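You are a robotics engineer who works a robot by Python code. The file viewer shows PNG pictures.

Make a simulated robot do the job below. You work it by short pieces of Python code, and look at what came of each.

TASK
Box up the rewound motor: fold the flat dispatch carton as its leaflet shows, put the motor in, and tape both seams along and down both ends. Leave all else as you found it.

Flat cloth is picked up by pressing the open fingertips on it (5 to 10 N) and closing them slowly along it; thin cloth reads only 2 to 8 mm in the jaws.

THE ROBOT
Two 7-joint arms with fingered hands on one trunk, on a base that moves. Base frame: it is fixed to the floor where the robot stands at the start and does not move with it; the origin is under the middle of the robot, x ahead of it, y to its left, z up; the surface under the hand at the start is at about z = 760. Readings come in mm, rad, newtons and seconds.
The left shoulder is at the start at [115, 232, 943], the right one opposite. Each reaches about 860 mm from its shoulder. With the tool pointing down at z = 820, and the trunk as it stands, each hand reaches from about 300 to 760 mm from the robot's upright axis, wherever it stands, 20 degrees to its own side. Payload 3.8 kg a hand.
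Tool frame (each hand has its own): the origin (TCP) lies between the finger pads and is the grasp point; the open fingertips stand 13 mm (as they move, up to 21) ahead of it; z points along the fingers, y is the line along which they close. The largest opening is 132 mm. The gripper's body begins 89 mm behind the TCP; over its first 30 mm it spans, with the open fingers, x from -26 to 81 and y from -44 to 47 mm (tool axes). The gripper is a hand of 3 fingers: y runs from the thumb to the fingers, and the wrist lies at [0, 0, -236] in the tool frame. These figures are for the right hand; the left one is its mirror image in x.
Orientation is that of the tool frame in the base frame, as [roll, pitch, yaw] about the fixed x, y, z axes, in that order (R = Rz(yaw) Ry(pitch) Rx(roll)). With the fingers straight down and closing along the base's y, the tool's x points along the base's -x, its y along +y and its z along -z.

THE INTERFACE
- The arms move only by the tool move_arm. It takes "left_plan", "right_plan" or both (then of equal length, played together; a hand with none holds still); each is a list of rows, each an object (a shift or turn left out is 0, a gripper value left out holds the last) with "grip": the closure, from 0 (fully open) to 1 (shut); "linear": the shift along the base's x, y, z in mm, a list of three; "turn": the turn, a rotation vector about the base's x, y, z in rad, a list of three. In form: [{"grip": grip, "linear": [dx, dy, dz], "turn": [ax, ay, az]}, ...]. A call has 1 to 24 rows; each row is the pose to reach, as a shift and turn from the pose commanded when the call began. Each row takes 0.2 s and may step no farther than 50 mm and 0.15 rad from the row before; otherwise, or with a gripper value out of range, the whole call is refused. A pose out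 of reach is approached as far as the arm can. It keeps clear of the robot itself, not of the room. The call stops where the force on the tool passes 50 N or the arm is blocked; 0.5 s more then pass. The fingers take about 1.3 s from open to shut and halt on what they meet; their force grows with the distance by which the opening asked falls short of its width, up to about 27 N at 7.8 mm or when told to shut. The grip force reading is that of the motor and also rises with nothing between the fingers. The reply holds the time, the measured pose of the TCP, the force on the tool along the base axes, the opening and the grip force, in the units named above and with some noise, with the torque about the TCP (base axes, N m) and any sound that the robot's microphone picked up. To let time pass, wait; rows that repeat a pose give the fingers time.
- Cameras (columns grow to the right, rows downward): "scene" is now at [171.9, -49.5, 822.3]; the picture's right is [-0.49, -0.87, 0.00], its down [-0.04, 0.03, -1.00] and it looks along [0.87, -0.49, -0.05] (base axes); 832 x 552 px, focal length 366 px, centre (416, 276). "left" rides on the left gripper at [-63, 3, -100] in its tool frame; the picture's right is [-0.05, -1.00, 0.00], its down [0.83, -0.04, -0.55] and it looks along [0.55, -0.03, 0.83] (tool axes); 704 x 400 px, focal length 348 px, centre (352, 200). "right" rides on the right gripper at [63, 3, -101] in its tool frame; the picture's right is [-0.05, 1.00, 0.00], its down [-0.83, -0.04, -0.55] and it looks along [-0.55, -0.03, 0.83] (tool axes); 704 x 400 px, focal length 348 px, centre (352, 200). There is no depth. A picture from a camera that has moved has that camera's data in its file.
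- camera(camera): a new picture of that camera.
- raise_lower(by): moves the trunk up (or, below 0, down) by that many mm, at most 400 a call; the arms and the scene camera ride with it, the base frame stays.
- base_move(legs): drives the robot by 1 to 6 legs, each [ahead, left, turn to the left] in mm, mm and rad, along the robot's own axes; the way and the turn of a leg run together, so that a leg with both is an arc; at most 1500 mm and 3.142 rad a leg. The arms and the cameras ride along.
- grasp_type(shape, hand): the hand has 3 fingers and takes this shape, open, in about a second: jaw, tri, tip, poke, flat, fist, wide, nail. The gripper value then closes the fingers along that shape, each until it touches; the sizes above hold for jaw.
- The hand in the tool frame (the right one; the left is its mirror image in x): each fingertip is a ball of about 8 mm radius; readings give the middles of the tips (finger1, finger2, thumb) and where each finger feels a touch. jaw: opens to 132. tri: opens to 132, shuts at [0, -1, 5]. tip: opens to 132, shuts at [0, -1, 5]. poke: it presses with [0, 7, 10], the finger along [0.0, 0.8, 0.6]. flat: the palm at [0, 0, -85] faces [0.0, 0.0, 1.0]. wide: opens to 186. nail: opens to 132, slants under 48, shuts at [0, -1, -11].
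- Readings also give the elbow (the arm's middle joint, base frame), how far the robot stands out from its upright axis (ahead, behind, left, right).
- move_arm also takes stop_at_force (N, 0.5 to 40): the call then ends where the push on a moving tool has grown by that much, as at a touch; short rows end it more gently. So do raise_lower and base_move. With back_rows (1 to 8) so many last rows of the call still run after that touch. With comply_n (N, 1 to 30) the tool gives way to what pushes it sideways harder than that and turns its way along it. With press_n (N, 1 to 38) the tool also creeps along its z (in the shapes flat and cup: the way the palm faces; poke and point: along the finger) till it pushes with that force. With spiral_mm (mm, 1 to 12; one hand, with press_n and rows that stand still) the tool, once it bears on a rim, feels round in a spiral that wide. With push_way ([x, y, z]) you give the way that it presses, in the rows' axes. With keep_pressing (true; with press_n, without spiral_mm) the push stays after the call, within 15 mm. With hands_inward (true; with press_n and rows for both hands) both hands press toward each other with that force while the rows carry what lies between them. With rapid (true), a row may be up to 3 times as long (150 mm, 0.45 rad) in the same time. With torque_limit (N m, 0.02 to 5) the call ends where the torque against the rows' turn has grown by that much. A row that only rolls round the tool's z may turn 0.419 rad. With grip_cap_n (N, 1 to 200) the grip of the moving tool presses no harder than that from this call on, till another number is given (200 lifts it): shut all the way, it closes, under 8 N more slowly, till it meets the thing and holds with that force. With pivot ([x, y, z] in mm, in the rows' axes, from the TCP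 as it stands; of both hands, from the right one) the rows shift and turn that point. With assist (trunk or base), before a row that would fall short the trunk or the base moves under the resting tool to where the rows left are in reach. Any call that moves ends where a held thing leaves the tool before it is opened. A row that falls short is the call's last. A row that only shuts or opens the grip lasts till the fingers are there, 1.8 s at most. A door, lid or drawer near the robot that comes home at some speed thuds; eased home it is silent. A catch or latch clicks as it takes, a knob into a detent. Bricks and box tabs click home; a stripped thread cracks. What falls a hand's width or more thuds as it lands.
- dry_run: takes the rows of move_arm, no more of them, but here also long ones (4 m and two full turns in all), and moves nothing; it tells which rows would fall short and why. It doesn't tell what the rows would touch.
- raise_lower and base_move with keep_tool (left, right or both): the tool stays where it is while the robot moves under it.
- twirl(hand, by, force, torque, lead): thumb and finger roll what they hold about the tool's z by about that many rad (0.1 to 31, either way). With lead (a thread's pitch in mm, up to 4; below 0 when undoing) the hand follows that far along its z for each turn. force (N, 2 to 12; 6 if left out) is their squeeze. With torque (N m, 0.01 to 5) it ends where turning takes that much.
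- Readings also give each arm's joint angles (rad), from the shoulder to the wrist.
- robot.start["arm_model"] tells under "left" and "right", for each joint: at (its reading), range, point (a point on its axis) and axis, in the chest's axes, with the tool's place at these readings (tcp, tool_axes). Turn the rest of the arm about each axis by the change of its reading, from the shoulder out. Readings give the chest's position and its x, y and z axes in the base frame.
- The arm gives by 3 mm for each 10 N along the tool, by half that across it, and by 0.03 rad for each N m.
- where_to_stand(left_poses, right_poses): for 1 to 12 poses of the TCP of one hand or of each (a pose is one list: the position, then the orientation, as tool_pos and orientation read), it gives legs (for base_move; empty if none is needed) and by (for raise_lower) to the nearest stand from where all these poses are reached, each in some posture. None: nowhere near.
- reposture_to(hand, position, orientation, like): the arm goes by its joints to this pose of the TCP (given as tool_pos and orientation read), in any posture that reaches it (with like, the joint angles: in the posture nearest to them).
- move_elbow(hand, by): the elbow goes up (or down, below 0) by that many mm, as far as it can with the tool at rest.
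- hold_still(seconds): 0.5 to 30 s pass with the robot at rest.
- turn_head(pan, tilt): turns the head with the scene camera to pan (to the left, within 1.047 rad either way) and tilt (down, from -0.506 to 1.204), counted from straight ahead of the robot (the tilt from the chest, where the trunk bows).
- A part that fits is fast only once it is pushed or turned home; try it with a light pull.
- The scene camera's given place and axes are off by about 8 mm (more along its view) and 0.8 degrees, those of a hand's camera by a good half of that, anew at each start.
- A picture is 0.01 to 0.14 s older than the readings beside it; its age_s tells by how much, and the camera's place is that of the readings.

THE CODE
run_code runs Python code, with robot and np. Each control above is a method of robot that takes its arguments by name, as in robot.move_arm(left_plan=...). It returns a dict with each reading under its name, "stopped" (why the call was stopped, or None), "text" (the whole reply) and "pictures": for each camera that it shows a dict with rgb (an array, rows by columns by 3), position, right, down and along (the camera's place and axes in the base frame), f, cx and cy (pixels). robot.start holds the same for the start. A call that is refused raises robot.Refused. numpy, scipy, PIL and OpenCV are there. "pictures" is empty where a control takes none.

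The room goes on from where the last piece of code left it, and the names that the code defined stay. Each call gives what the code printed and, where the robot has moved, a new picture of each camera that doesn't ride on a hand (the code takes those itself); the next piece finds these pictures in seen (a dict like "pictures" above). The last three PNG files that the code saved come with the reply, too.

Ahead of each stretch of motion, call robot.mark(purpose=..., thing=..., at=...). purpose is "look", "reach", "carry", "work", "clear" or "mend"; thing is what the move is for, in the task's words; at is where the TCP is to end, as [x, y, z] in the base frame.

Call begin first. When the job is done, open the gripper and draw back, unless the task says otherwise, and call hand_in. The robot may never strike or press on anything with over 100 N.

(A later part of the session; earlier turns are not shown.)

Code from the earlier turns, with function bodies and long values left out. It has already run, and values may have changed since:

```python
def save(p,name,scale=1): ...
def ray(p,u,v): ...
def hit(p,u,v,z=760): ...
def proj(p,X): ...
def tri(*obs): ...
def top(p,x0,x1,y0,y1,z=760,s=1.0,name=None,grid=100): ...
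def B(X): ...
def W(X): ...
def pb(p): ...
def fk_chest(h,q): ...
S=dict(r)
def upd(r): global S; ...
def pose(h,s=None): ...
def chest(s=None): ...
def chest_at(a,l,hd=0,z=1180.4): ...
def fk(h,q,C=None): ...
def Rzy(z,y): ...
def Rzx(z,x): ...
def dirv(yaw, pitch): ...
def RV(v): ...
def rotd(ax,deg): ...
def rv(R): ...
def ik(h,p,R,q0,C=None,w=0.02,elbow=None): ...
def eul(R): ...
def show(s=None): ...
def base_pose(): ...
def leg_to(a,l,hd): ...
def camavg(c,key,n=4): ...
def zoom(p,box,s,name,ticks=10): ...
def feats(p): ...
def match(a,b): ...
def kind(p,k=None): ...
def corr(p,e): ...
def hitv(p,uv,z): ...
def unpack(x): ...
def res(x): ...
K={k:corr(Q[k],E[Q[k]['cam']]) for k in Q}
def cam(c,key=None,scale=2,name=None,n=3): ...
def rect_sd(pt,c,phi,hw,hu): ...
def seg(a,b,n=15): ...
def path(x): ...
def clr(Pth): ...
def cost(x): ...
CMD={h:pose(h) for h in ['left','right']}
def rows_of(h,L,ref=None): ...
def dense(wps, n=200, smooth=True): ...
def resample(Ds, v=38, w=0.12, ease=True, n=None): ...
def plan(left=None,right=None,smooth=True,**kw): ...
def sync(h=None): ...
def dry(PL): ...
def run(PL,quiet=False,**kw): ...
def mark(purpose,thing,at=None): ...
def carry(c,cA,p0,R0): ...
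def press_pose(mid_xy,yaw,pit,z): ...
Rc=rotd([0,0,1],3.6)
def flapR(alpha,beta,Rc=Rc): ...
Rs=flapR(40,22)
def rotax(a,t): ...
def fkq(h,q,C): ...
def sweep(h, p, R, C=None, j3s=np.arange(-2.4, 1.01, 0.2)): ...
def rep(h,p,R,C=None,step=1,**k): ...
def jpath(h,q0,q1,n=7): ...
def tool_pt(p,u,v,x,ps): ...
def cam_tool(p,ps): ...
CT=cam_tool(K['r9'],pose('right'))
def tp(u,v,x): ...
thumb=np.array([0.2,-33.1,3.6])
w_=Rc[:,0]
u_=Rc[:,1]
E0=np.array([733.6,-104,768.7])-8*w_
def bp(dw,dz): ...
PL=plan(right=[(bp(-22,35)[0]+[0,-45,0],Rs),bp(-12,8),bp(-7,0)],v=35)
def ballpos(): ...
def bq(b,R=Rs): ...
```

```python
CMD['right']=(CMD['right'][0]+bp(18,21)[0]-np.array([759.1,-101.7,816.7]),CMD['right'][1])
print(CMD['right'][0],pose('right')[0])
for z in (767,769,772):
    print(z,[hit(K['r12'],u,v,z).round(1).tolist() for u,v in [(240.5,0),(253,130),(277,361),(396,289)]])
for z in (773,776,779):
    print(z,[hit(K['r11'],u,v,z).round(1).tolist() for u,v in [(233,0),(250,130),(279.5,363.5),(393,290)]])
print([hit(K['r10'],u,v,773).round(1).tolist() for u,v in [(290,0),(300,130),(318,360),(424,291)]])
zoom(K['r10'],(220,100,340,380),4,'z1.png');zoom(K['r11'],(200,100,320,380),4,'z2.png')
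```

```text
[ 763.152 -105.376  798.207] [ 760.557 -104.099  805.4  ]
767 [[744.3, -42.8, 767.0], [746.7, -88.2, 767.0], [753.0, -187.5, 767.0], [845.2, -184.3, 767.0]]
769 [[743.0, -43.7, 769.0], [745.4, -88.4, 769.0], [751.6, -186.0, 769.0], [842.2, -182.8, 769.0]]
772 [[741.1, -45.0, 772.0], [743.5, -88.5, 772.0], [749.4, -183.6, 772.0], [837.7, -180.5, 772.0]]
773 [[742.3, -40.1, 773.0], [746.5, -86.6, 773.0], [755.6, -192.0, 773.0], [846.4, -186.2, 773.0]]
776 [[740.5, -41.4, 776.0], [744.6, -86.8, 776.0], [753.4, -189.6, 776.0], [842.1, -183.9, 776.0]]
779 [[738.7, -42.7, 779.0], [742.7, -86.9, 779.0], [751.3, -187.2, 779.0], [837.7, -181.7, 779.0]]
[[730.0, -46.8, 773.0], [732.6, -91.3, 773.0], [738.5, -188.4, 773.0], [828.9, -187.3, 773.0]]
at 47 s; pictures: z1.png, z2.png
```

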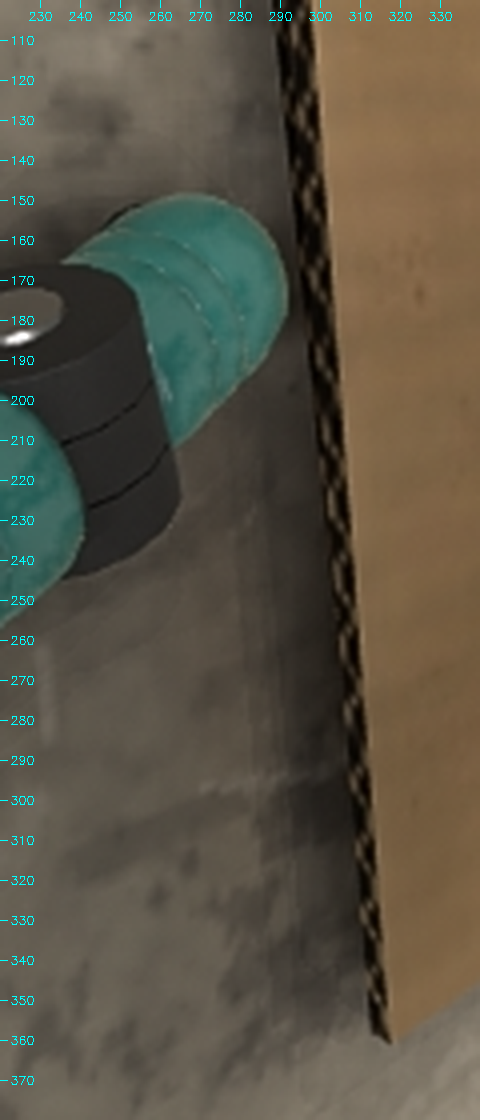

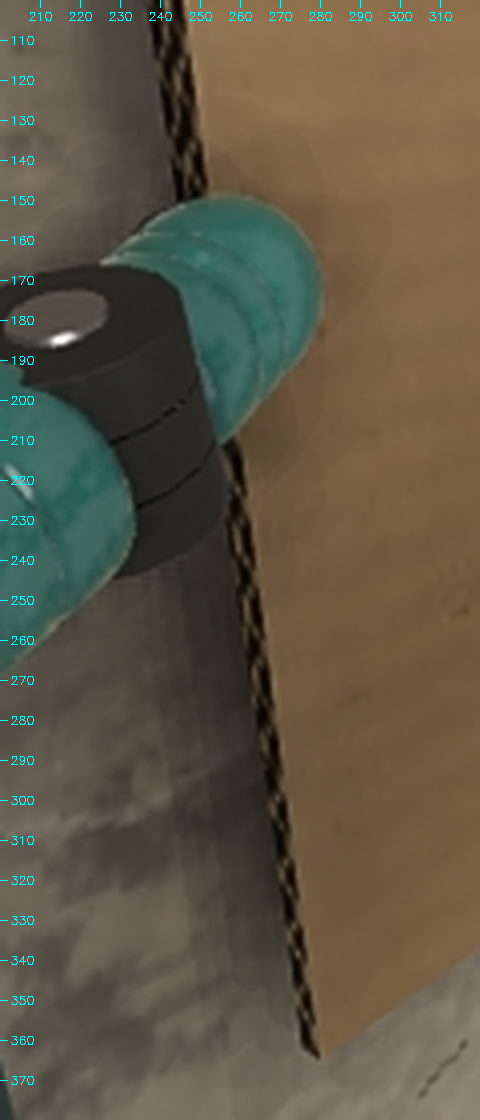

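```python
r=run({'right':[bq([741,-104,781]),bq([731,-104,782]),bq([729,-104,773]),bq([733,-104,770.4]),bq([738,-104,770.4]),bq([742,-104,770.4]),bq([744,-104,770.4])]})
print(ballpos(),S['right_fingertips']);cam('right','r13')
```

```text
t 48.4 stopped: None
left p [ 537.4 -132.  1254.5] z [ 0.01  0.   -1.  ] y [-0.01  1.    0.  ] F [-0.4  0.  -0.1] T [-0.03 -0.01  0.02] w 131.9 gf 0.1
   q [ 2.14  0.55 -1.1   1.13 -1.22  1.98 -0.4 ] elbow [ 410.  105. 1362.]
right p [ 758.6 -100.8  798.6] z [ 0.68  0.43 -0.6 ] y [0.64 0.04 0.76] F [-5.4  0.3  0.2] T [-0.01  0.18  0.02] w 47.7 gf 0.1
   q [ 1.23  0.43 -1.4   1.09  0.46 -0.44  1.33] elbow [ 414. -410. 1057.]
  >> right_touch: [-, -, [-1.5, -30.4, 8.2]]
  >> right joints allow a turn about the tool's z of: [3.142, -6.283]
[ 739.046 -100.302  769.991] [[12.4, 31.6, 5.3], [-12.4, 30.8, 6.3], [0.2, -34.4, 4.0]]
at 48 s; pictures: scene, right.png
```

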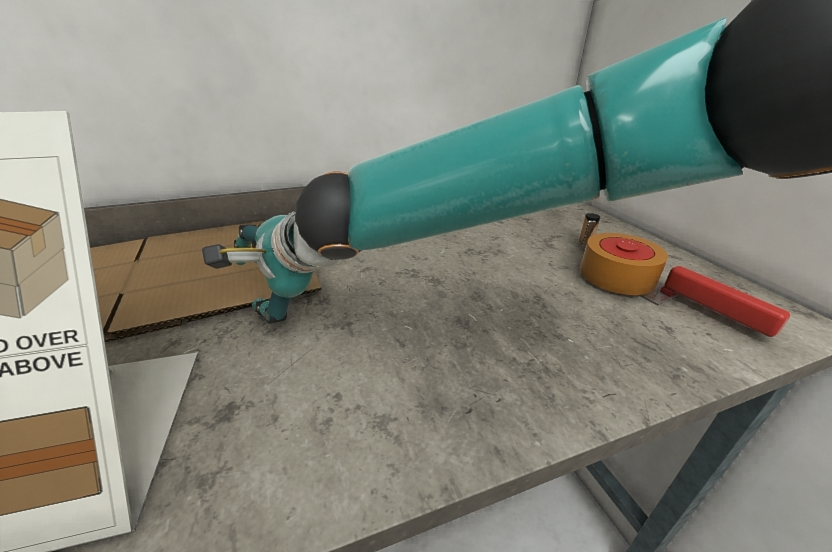

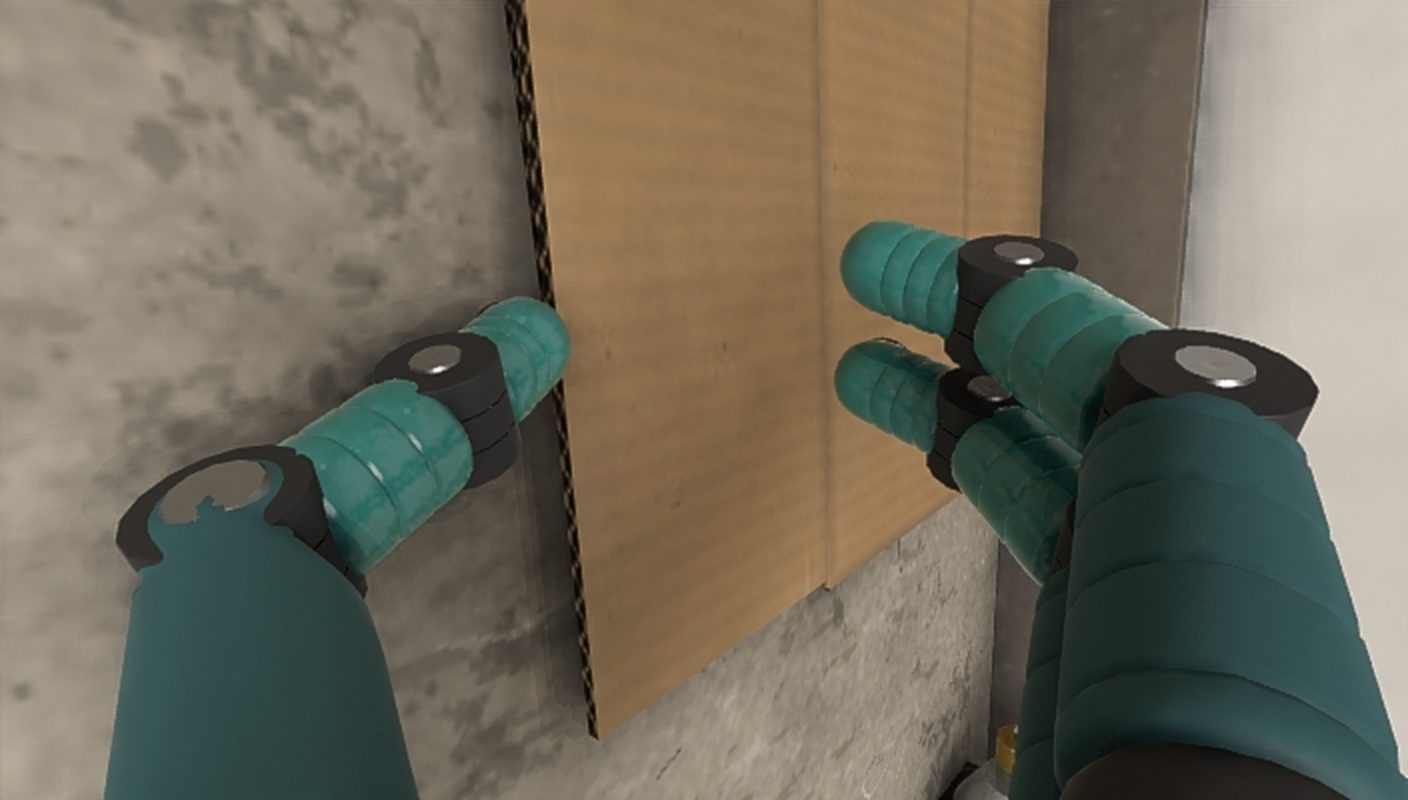

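```python
b0=np.array([744,-104,770.4])
L=[]
for al,ah in [(2,39),(5,37),(9,34),(13,31),(17,28),(21,25)]:
    a=np.radians(al);L.append(bq(b0+w_*(90*(1-np.cos(a))+0.5)+[0,0,90*np.sin(a)],flapR(ah,22)))
mark("work","flat carton's top flap",L[-1][0])
r=run({'right':L},stop_at_force=10)
print(ballpos(),S['right_fingertips']);cam('right','r14');cam('scene','s9')
```

```text
t 50.4 stopped: None
left p [ 537.7 -132.3 1252.9] z [ 0.  0. -1.] y [-0.01  1.    0.  ] F [ 0.3 -0.4 -0.8] T [0.   0.02 0.  ] w 131.9 gf 0.1
   q [ 2.14  0.55 -1.1   1.13 -1.22  1.98 -0.4 ] elbow [ 410.  105. 1362.]
right p [ 757.1 -101.5  833.2] z [ 0.81  0.43 -0.4 ] y [0.43 0.03 0.9 ] F [-7.   1.8 -0.3] T [0.06 0.21 0.01] w 44.0 gf 0.0
   q [ 1.05  0.44 -1.19  1.23 -0.1  -0.51  1.49] elbow [ 390. -426. 1011.]
  >> right_touch: [-, -, [-2.2, -26.3, 9.4]]
  >> right joints allow a turn about the tool's z of: [3.142, -6.109]
[ 746.932 -101.593  805.702] [[12.4, 31.6, 5.3], [-12.4, 30.8, 6.3], [-0.5, -29.2, 2.7]]
at 50 s; pictures: scene, right.png, scene.png
```

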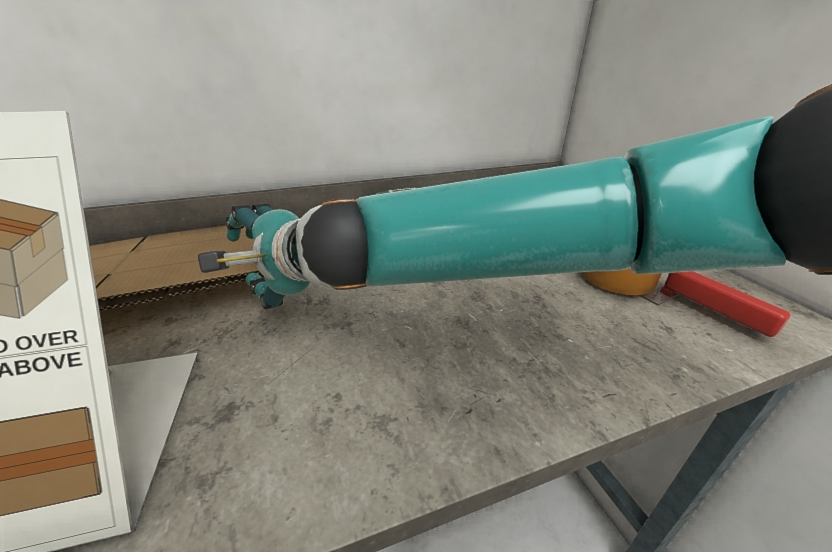

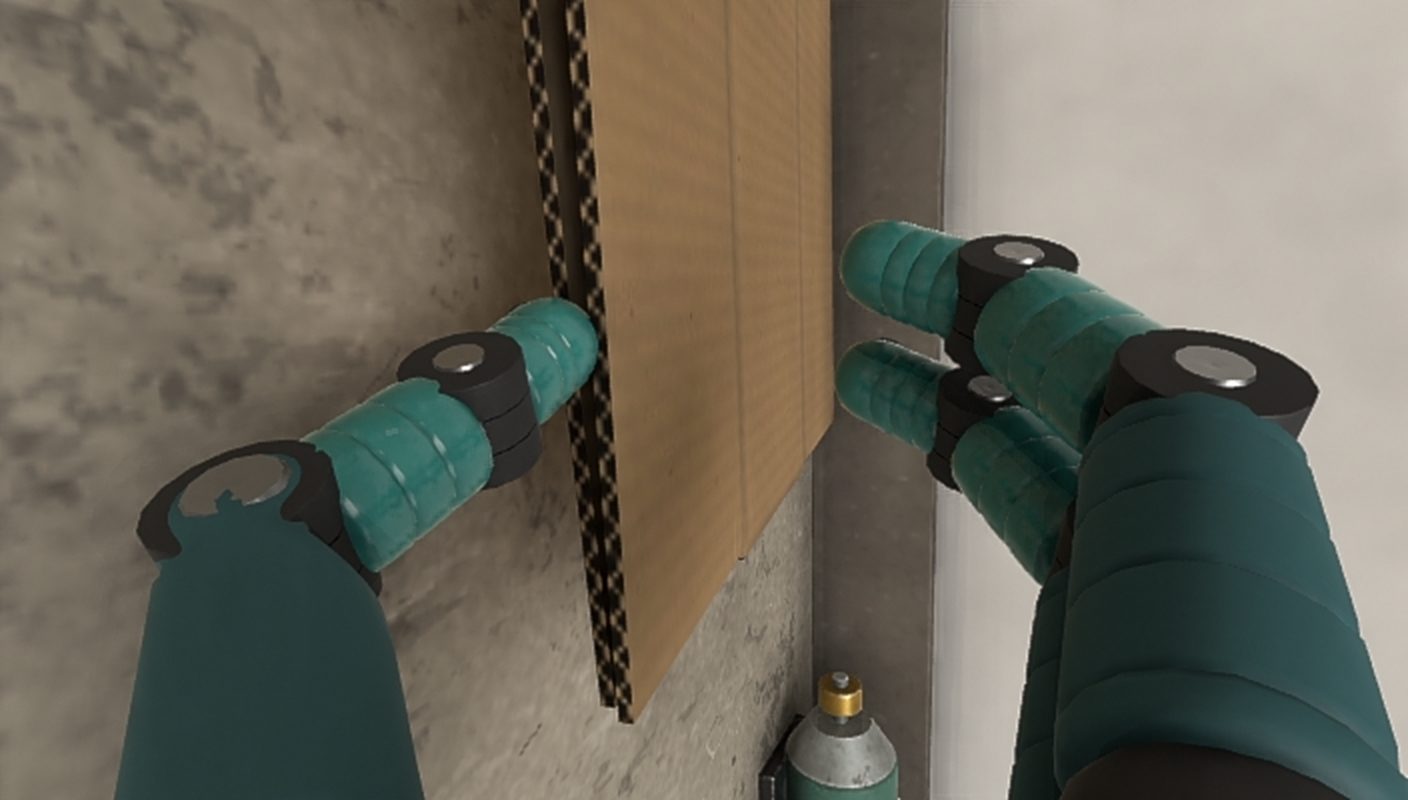

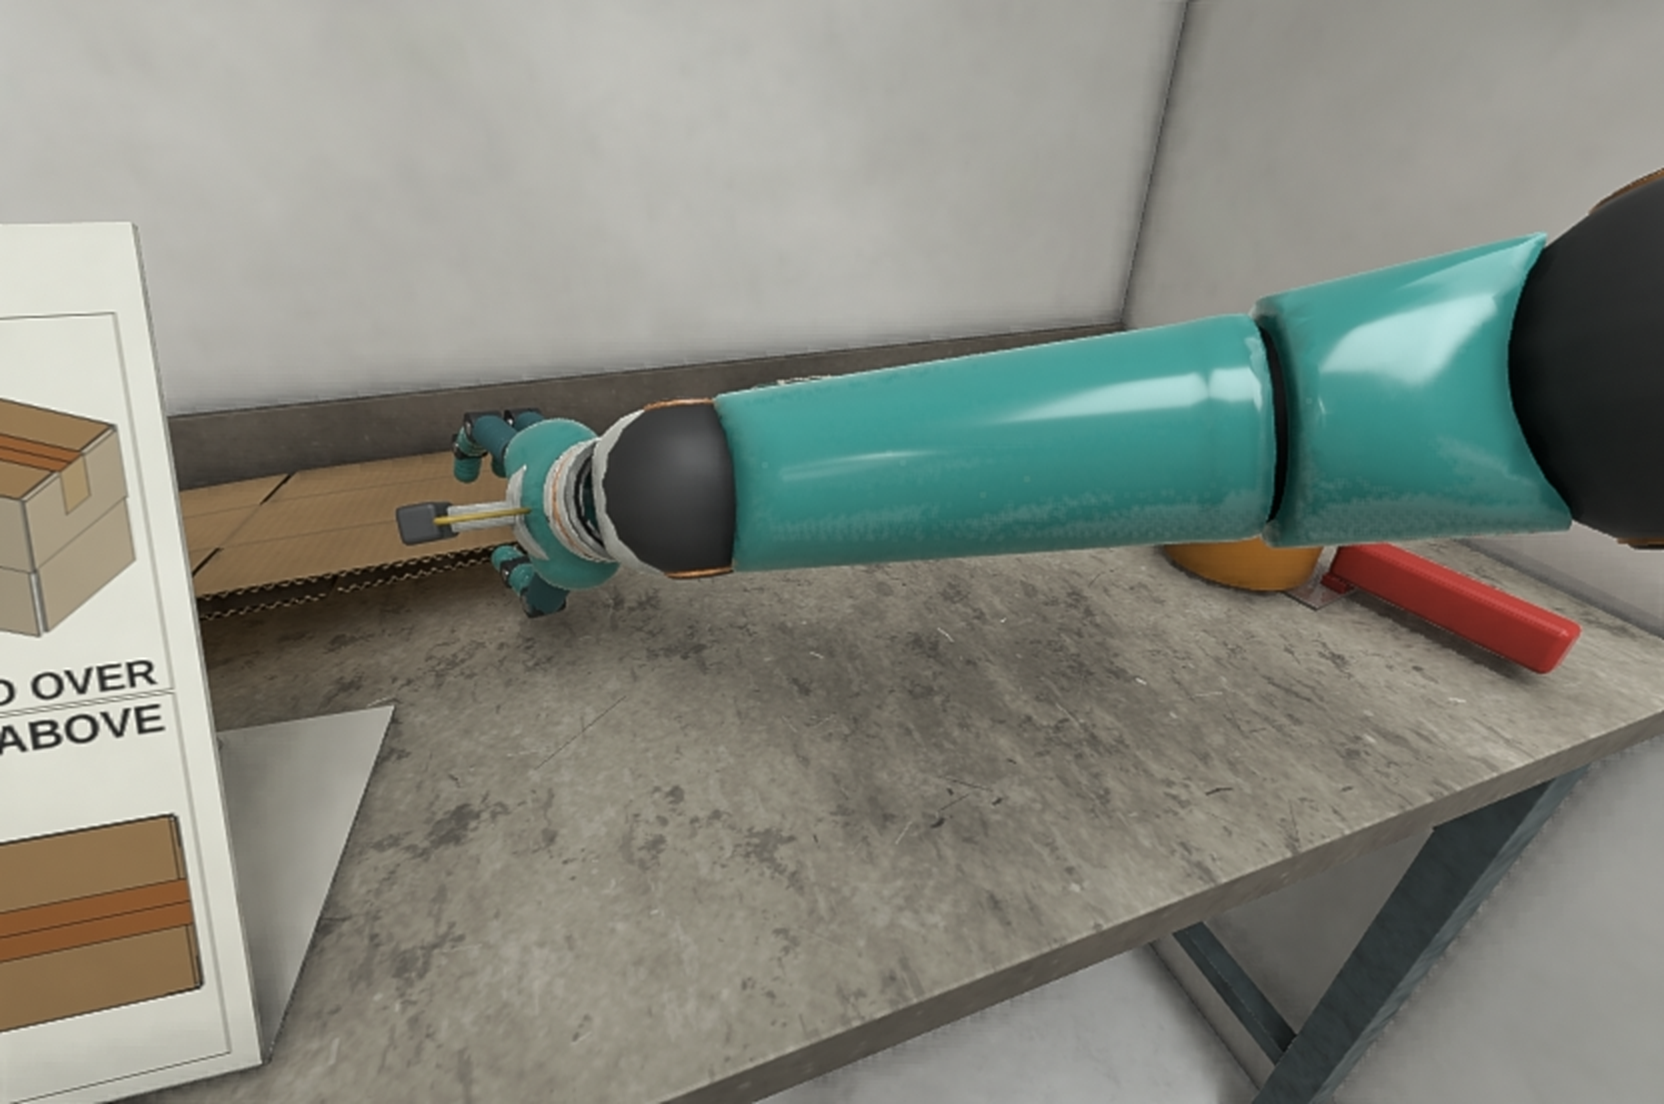

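```python
zoom(K['r14'],(250,130,430,380),5,'z1.png')
def plane_hit(p,u,v,p0,n):
    o,d=ray(p,u,v);return o+d*((np.array(p0)-o)@n)/(d@n)
for uv in [(316.5,360.5),(310,361),(302,353),(307,353),(373.5,279),(402,228),(416,210)]: print(uv,plane_hit(K['r14'],*uv,[752,-186,0],u_).round(1))
zoom(K['s9'],(85,215,300,330),7,'z2.png')
```

```text
(316.5, 360.5) [ 764.8 -185.2  808.2]
(310, 361) [ 763.5 -185.3  805.8]
(302, 353) [ 766.7 -185.1  799.4]
(307, 353) [ 767.6 -185.   801.5]
(373.5, 279) [ 849.  -179.9  798.9]
(402, 228) [ 964.8 -172.6  779.3]
(416, 210) [1038.8 -168.   771.3]
at 50 s; pictures: z1.png, z2.png
```

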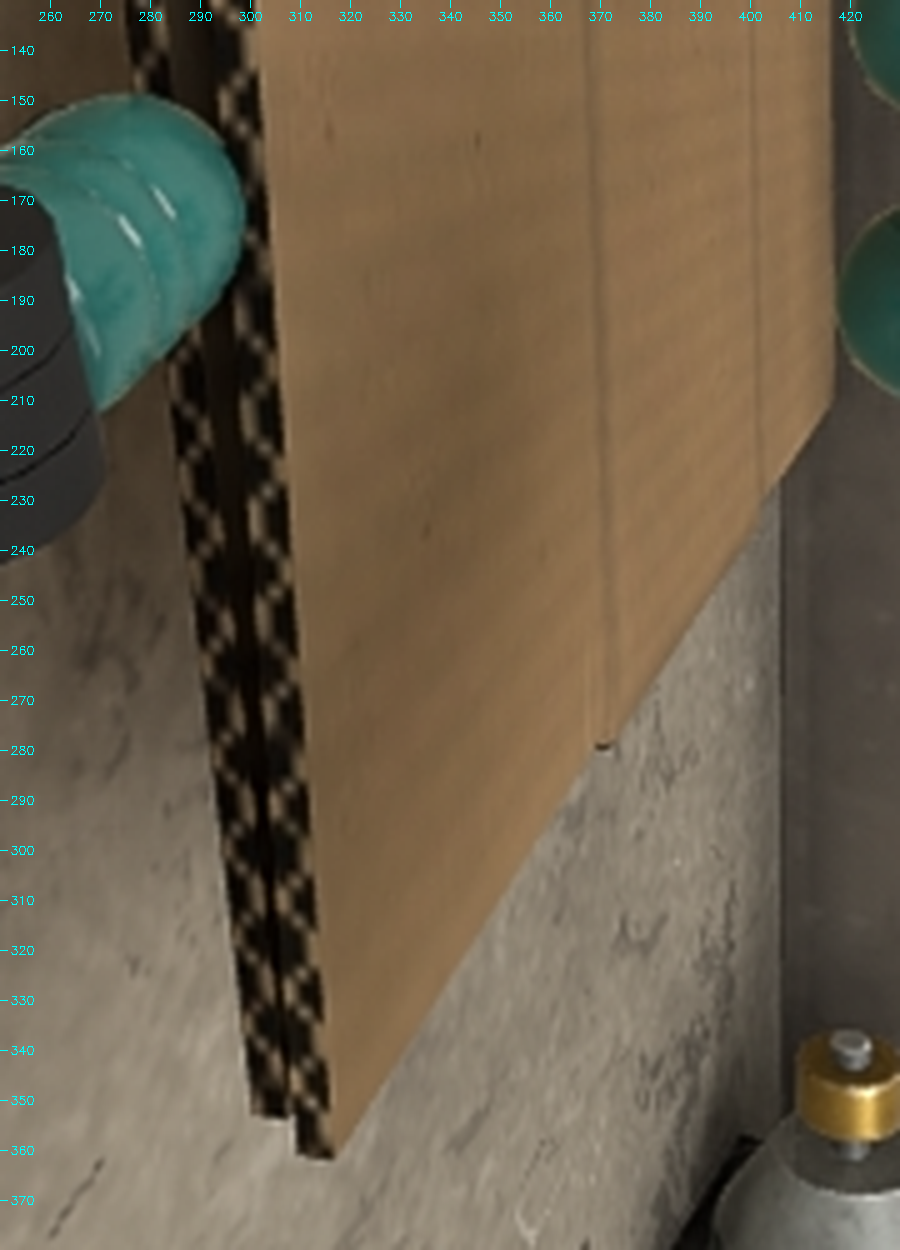

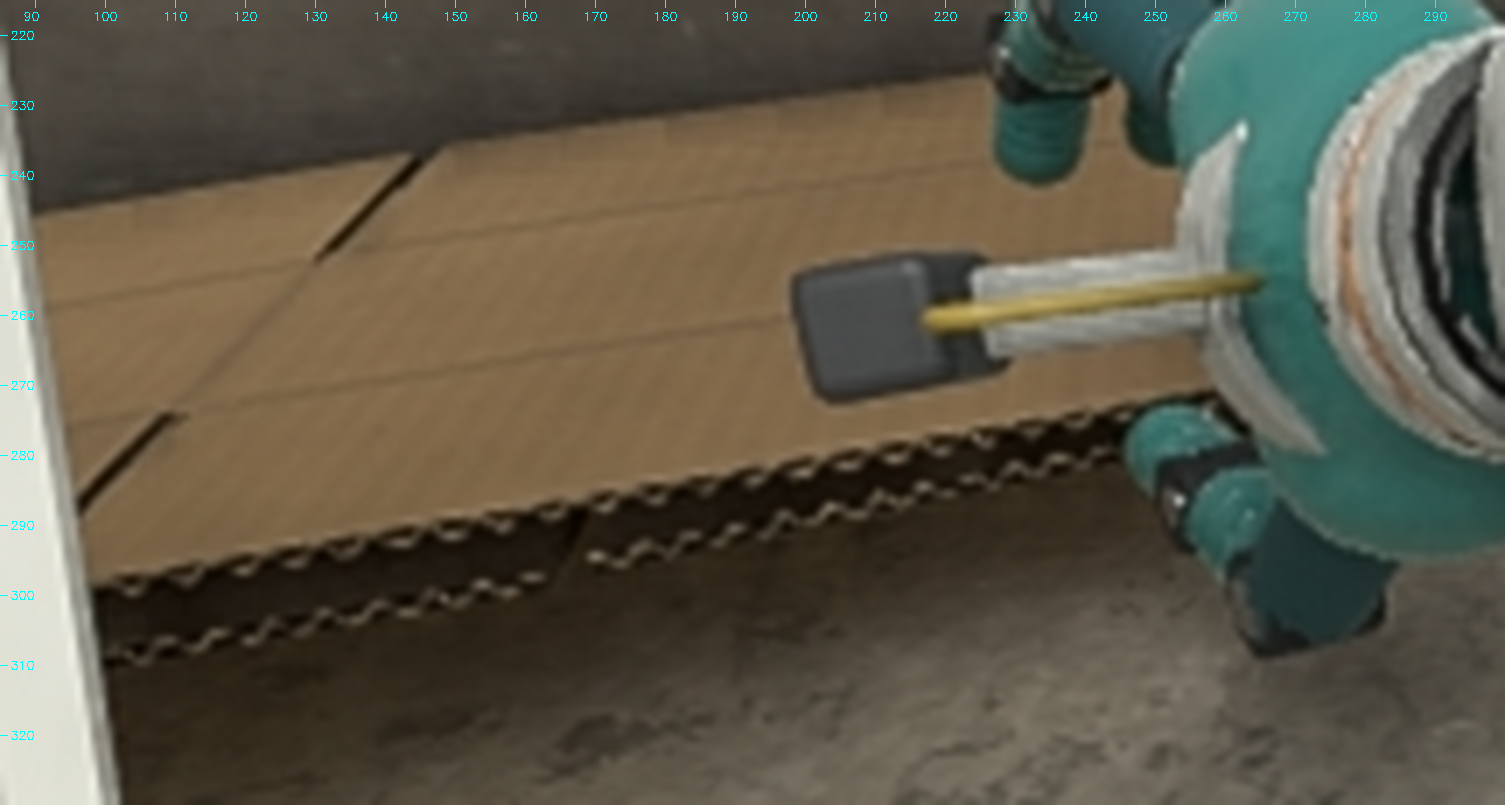

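```python
b1=CMD['right'][0]+CMD['right'][1]@thumb;print(b1)
L=[bq(b1+w_*dw+[0,0,dz],flapR(ah,22)) for dw,dz,ah in [(2,2,22),(4,4,19),(6,6,16),(8,8,13)]]
r=run({'right':L},stop_at_force=12)
print(ballpos(),S['right_fingertips']);cam('right','r15');cam('scene','s10',name=False)
zoom(K['s10'],(85,200,330,330),6,'z2.png')
```

```text
[ 750.465 -103.593  802.653]
t 51.7 stopped: None
left p [ 536.8 -132.4 1254.3] z [ 0.01  0.   -1.  ] y [-0.01  1.    0.  ] F [-0.1  0.3  0.1] T [-0.01 -0.    0.  ] w 131.9 gf 0.1
   q [ 2.14  0.55 -1.1   1.13 -1.22  1.98 -0.4 ] elbow [ 410.  105. 1362.]
right p [754.9 -98.7 841.9] z [ 0.87  0.44 -0.22] y [0.24 0.01 0.97] F [-15.9   3.9   2.1] T [0.14 0.5  0.01] w 46.7 gf 0.0
   q [ 0.88  0.34 -0.98  1.2  -0.58 -0.43  1.58] elbow [ 351. -415.  963.]
  >> right_touch: [-, -, [-3.5, -31.3, 8.7]]
  >> right joints allow a turn about the tool's z of: [3.491, -5.934]
[750.985 -97.469 809.979] [[12.4, 31.6, 5.3], [-12.4, 30.8, 6.3], [-0.4, -31.9, 4.2]]
at 52 s; pictures: scene, right.png, z2.png
```

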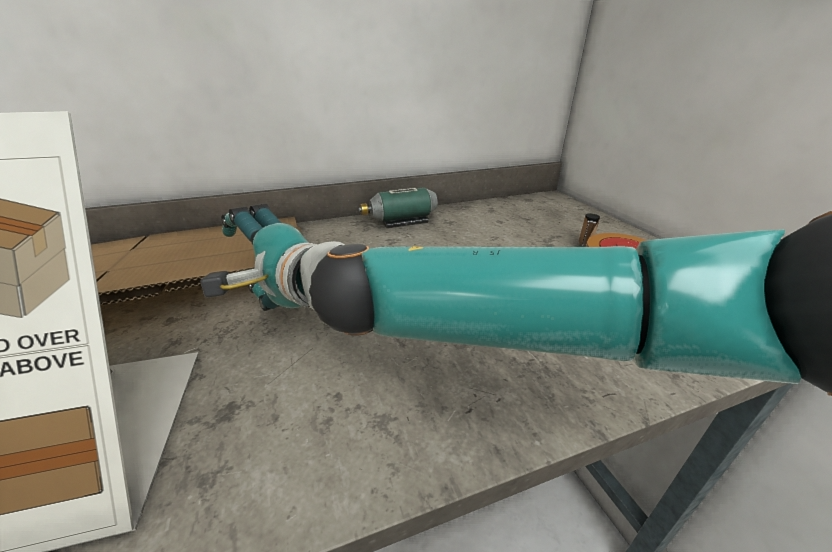

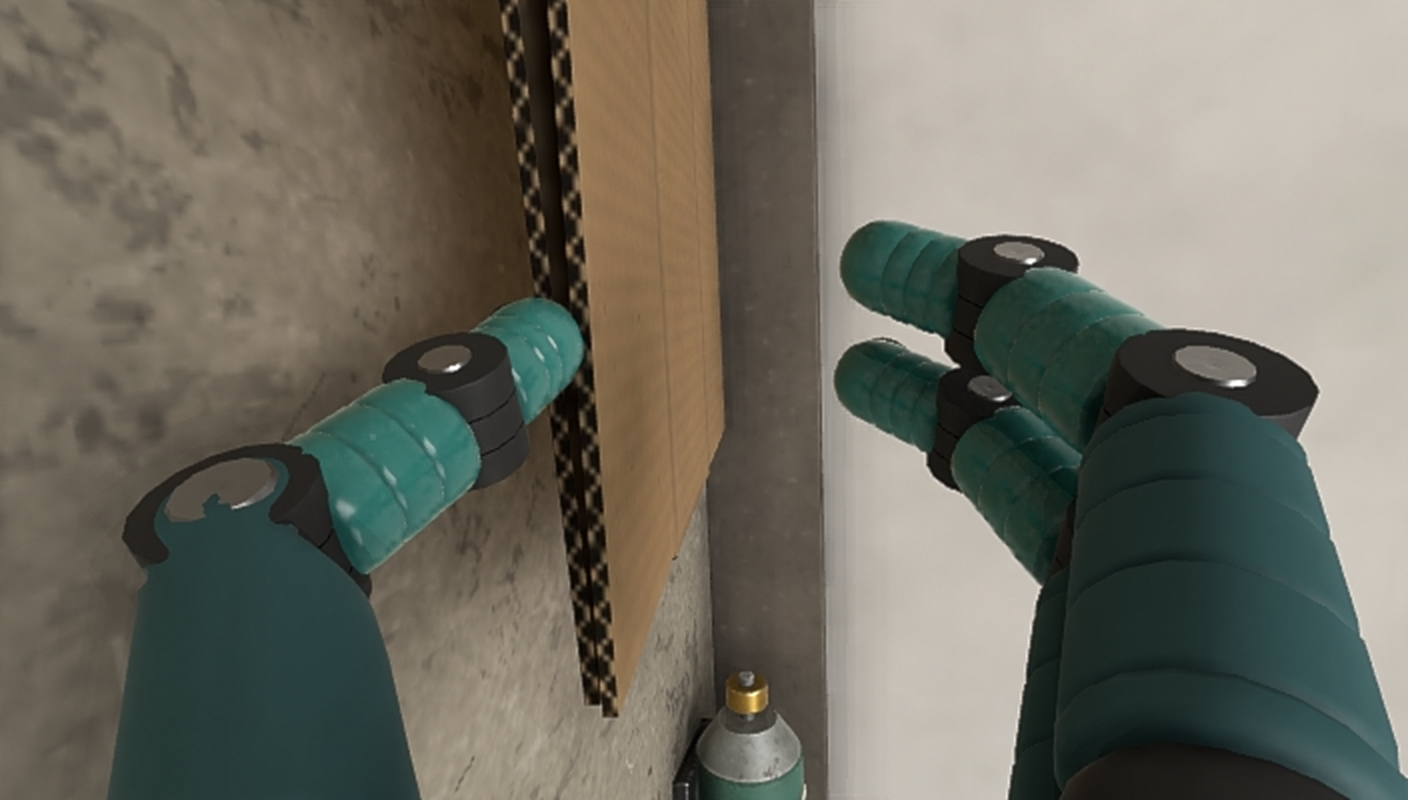

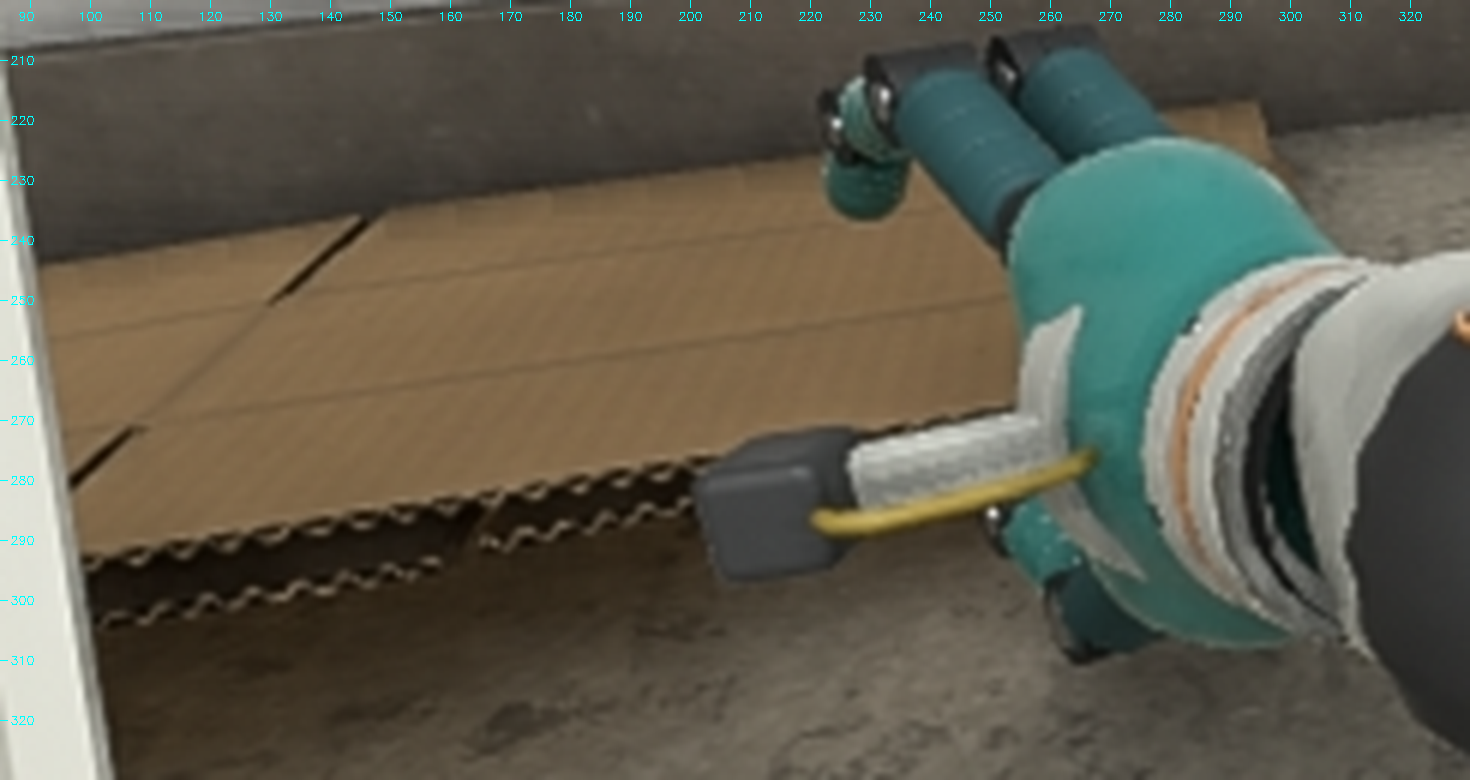

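```python
p=K['r15'];bc=ballpos();print(bc,proj(p,bc))
zoom(p,(235,100,335,240),8,'z1.png')
# edge lines from the picture: two points each
for nm,pp_ in {'top up':[(283.5,0),(309.5,358)],'top low':[(274,0),(302,357)],'bot up':[(259,0),(299,352)],'bot low':[(250,0),(292.5,352)]}.items():
    o,d1=ray(p,*pp_[0]);o,d2=ray(p,*pp_[1]);n=np.cross(d1,d2)
    print(nm,[ (a,round(o[2]-(n[0]*(a-o[0])+n[1]*(bc[1]-o[1]))/n[2],1)) for a in (755,758,762)])
for k,b in (('r13',[739.046,-100.3,770.0]),):
    p=K[k];o,d1=ray(p,263,0);o,d2=ray(p,299,369);n=np.cross(d1,d2);print(k,[ (a,round(o[2]-(n[0]*(a-o[0])+n[1]*(b[1]-o[1]))/n[2],1)) for a in (745,747,749)])
```

```text
[750.985 -97.469 809.979] [265.696 167.984]
top up [(755, np.float64(819.9)), (758, np.float64(818.5)), (762, np.float64(816.7))]
top low [(755, np.float64(816.5)), (758, np.float64(815.0)), (762, np.float64(813.1))]
bot up [(755, np.float64(812.8)), (758, np.float64(811.2)), (762, np.float64(809.2))]
bot low [(755, np.float64(809.6)), (758, np.float64(808.0)), (762, np.float64(805.7))]
r13 [(745, np.float64(775.0)), (747, np.float64(772.3)), (749, np.float64(769.6))]
at 52 s; pictures: z1.png
```

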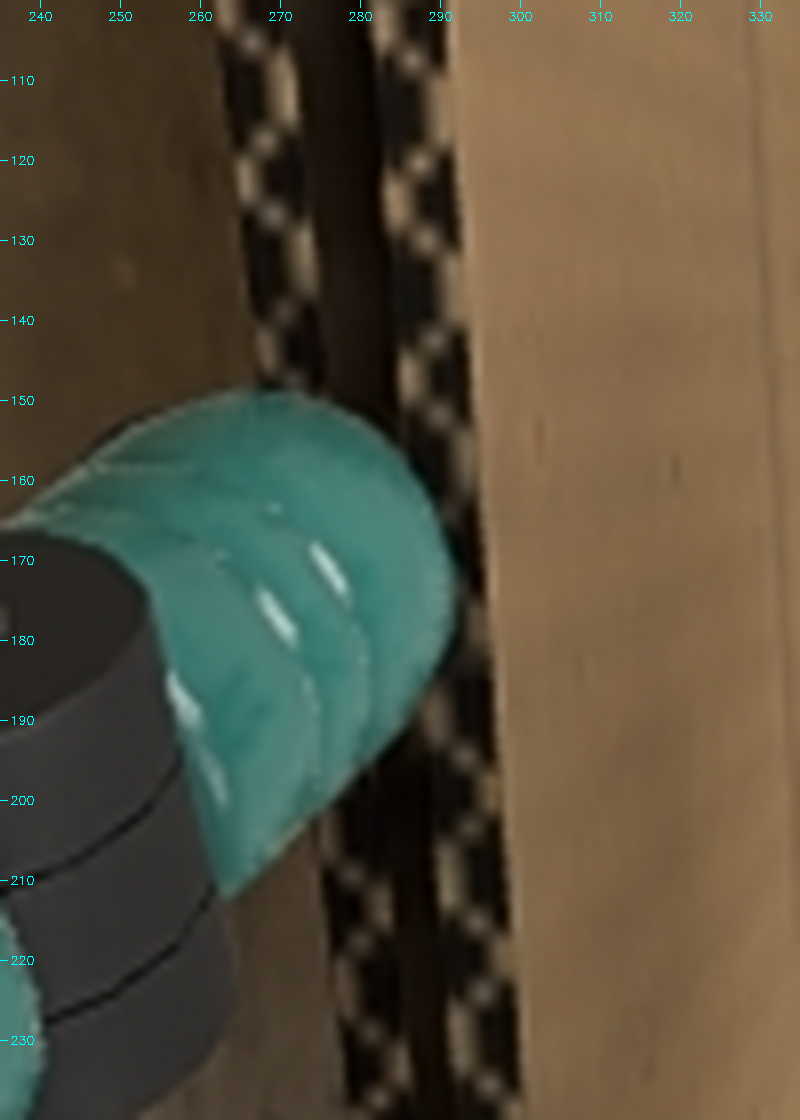

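```python
b1=CMD['right'][0]+CMD['right'][1]@thumb;print(b1)
L=[bq(b1+np.array([dw,0,dz]),flapR(ah,22)) for dw,dz,ah in [(-1,0,17),(-1.5,0,23),(-1.5,0.5,29),(-1,1,35),(-0.5,1.5,41),(0,2,47),(0.5,2.5,52)]]
d=dry({'right':L})
if 'short' not in d['text']:
    r=run({'right':L},stop_at_force=12)
    print(ballpos(),S['right_fingertips']);cam('right','r16');cam('scene','s11',name=False)
    zoom(K['s11'],(85,200,330,330),6,'z2.png')
```

```text
[ 758.449 -103.091  810.653]
DRY 7 rows: every row is in reach
right fingertips at the last pose, as now bent (base frame): [[723.0, -368.0, 855.0], [721.0, -391.0, 848.0], [674.0, -365.0, 813.0]]
t 53.7 stopped: None
left p [ 537.1 -132.4 1253.6] z [ 0.  0. -1.] y [-0.01  1.    0.  ] F [0.  0.2 1. ] T [-0.01 -0.03  0.02] w 131.9 gf 0.1
   q [ 2.14  0.55 -1.1   1.13 -1.22  1.98 -0.4 ] elbow [ 410.  105. 1362.]
right p [777.5 -99.5 835.1] z [ 0.54  0.41 -0.73] y [0.79 0.05 0.61] F [-9.5  2.5  0.9] T [ 0.09  0.31 -0.06] w 47.6 gf 0.1
   q [ 1.46  0.4  -1.57  0.92  1.35 -0.46  0.81] elbow [ 442. -380. 1120.]
  >> right_touch: [-, -, [-3.6, -37.1, 11.7]]
  >> right joints allow a turn about the tool's z of: [3.316, -3.84]
[751.718 -98.945 810.974] [[12.4, 31.6, 5.3], [-12.4, 30.8, 6.3], [0.6, -35.1, 4.0]]
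at 54 s; pictures: scene, right.png, z2.png
```

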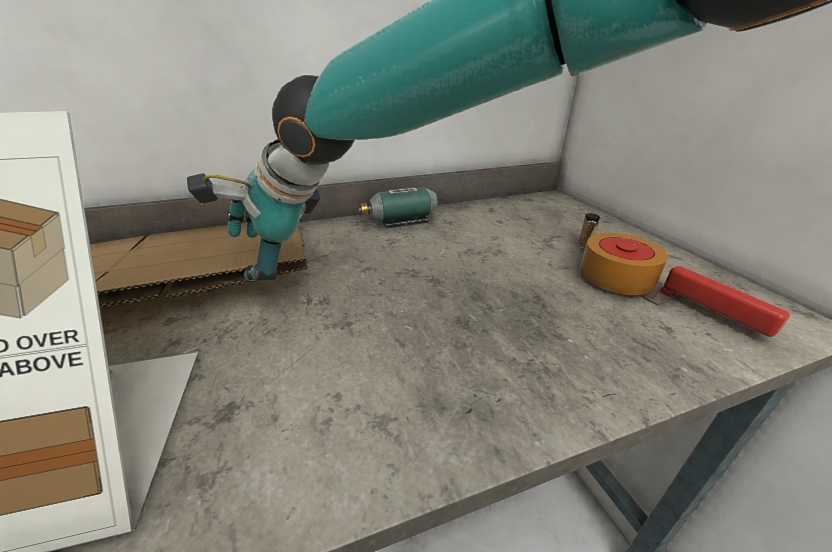

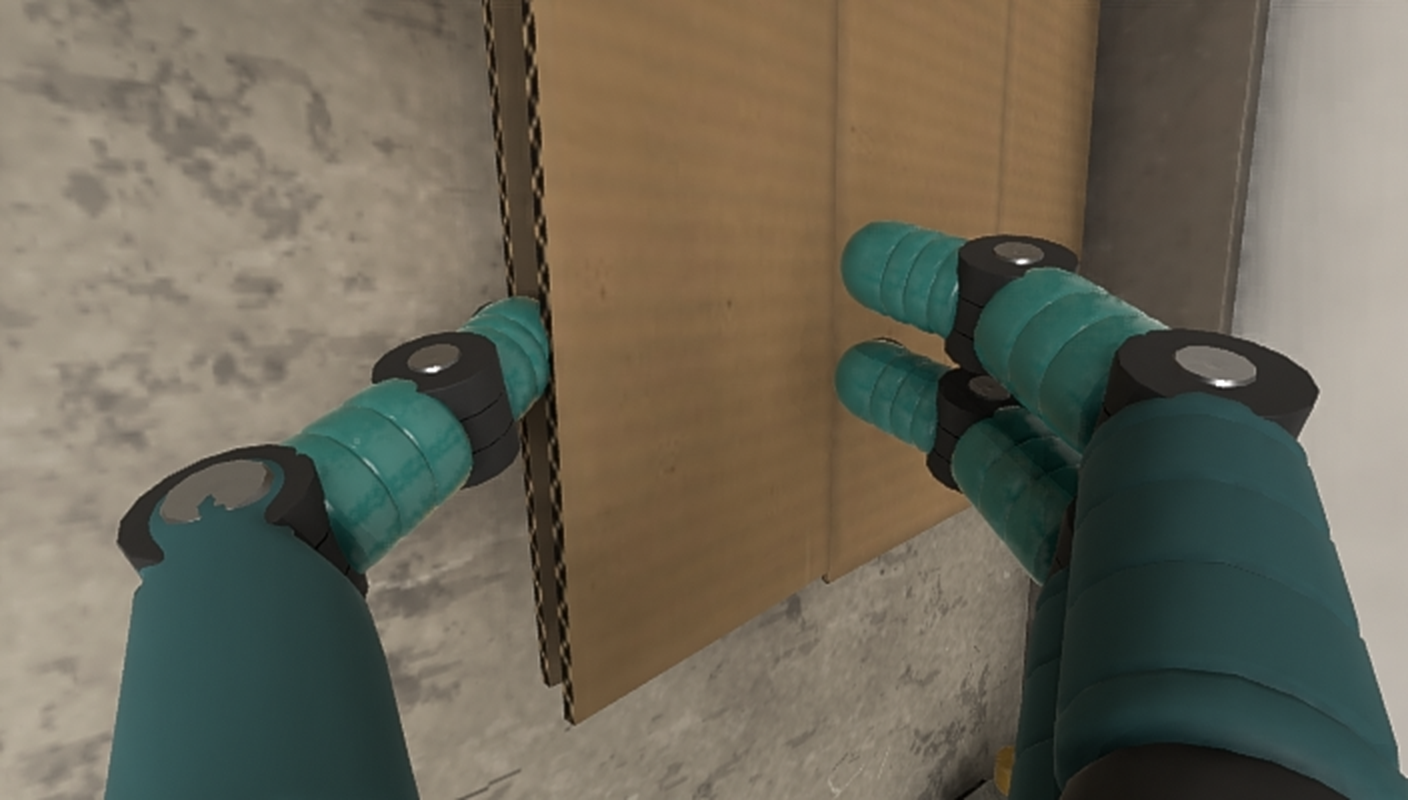

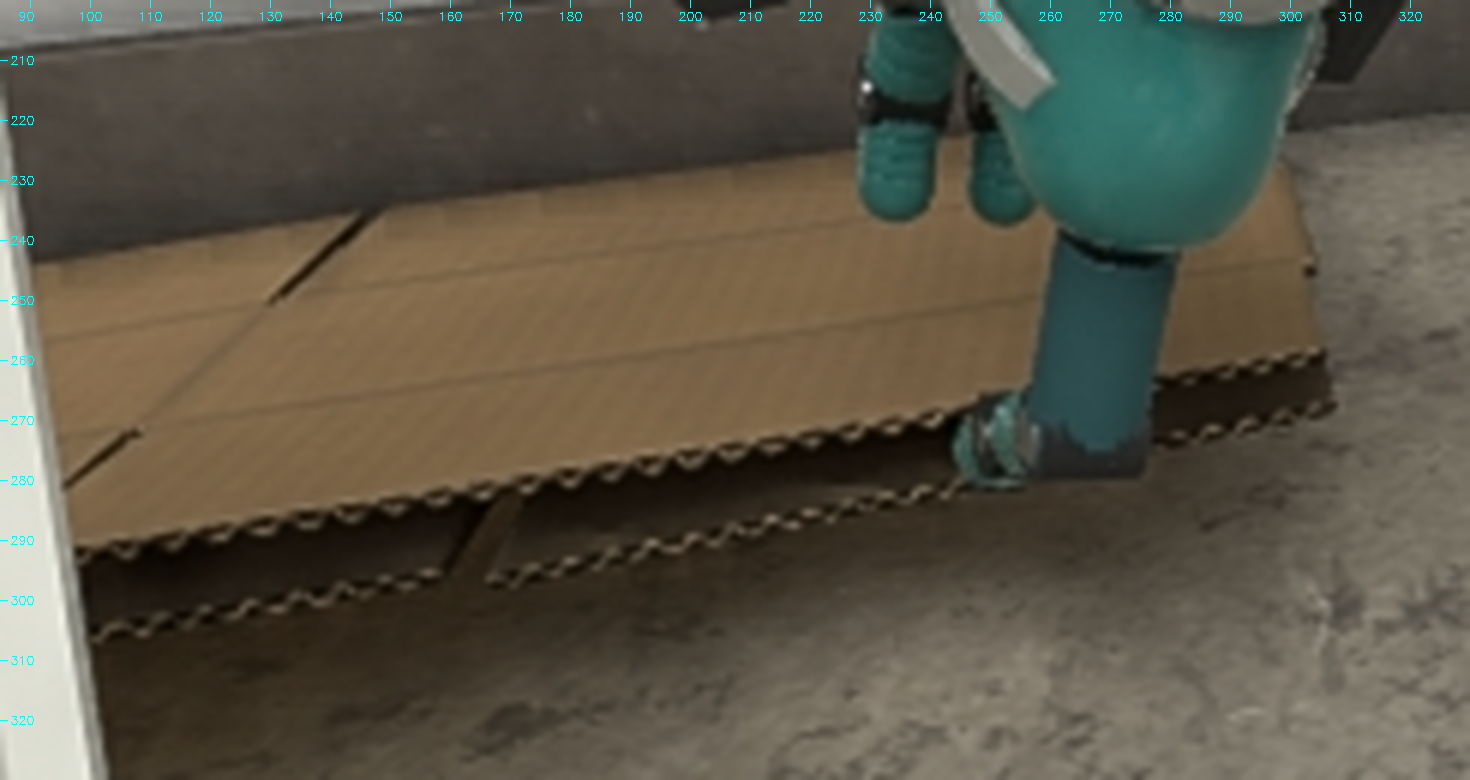

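```python
def thumb_at(w): return np.array([0.2,-(w/2+9.8),3.8])
def bw(b,R,w): return (np.array(b,float)-R@thumb_at(w),R,1-w/186)
b1=CMD['right'][0]+CMD['right'][1]@thumb;print(b1)
L=[bw(b1+np.array([dw,0,dz]),flapR(ah,22),w) for dw,dz,ah,w in [(0,0,54,43),(-0.5,0,56,38),(-1,0,58,33),(-1,0,60,28),(-1,0,62,23),(-1,0,63.5,18),(-0.5,0,65,14),(0,0,66,11)]]
d=dry({'right':L})
if 'short' not in d['text']:
    r=run({'right':L},stop_at_force=12)
    print(ballpos(),S['right_fingertips']);cam('right','r17');cam('scene','s12',name=False)
    zoom(K['s12'],(85,200,330,330),6,'z2.png')
```

```text
[ 758.949 -103.091  813.153]
DRY 8 rows: every row is in reach
right fingertips at the last pose, as now bent (base frame): [[715.0, -366.0, 834.0], [712.0, -388.0, 826.0], [656.0, -359.0, 804.0]]
t 55.7 stopped: None
left p [ 537.4 -132.3 1253.4] z [ 0.  0. -1.] y [-0.01  1.    0.  ] F [ 0.1  0.  -0.6] T [0.   0.   0.04] w 131.9 gf 0.0
   q [ 2.14  0.55 -1.1   1.13 -1.22  1.98 -0.4 ] elbow [ 410.  105. 1362.]
right p [ 768.1 -101.1  822. ] z [ 0.36  0.4  -0.84] y [0.91 0.06 0.41] F [-7.3  1.   1.7] T [-0.07 -0.22 -0.03] w 29.6 gf 27.0
   q [ 1.44  0.26 -1.4   0.6   1.7  -0.74  0.38] elbow [ 436. -336. 1106.]
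  >> right_touch: [-, [-16.4, 12.4, 10.1], [-1.1, -18.0, 1.6]]
  >> right joints allow a turn about the tool's z of: [2.618, -3.316]
[ 750.896 -101.4    813.401] [[12.3, 9.3, 0.2], [-11.8, 13.7, 1.4], [0.5, -19.2, 1.0]]
at 56 s; pictures: scene, right.png, z2.png
```

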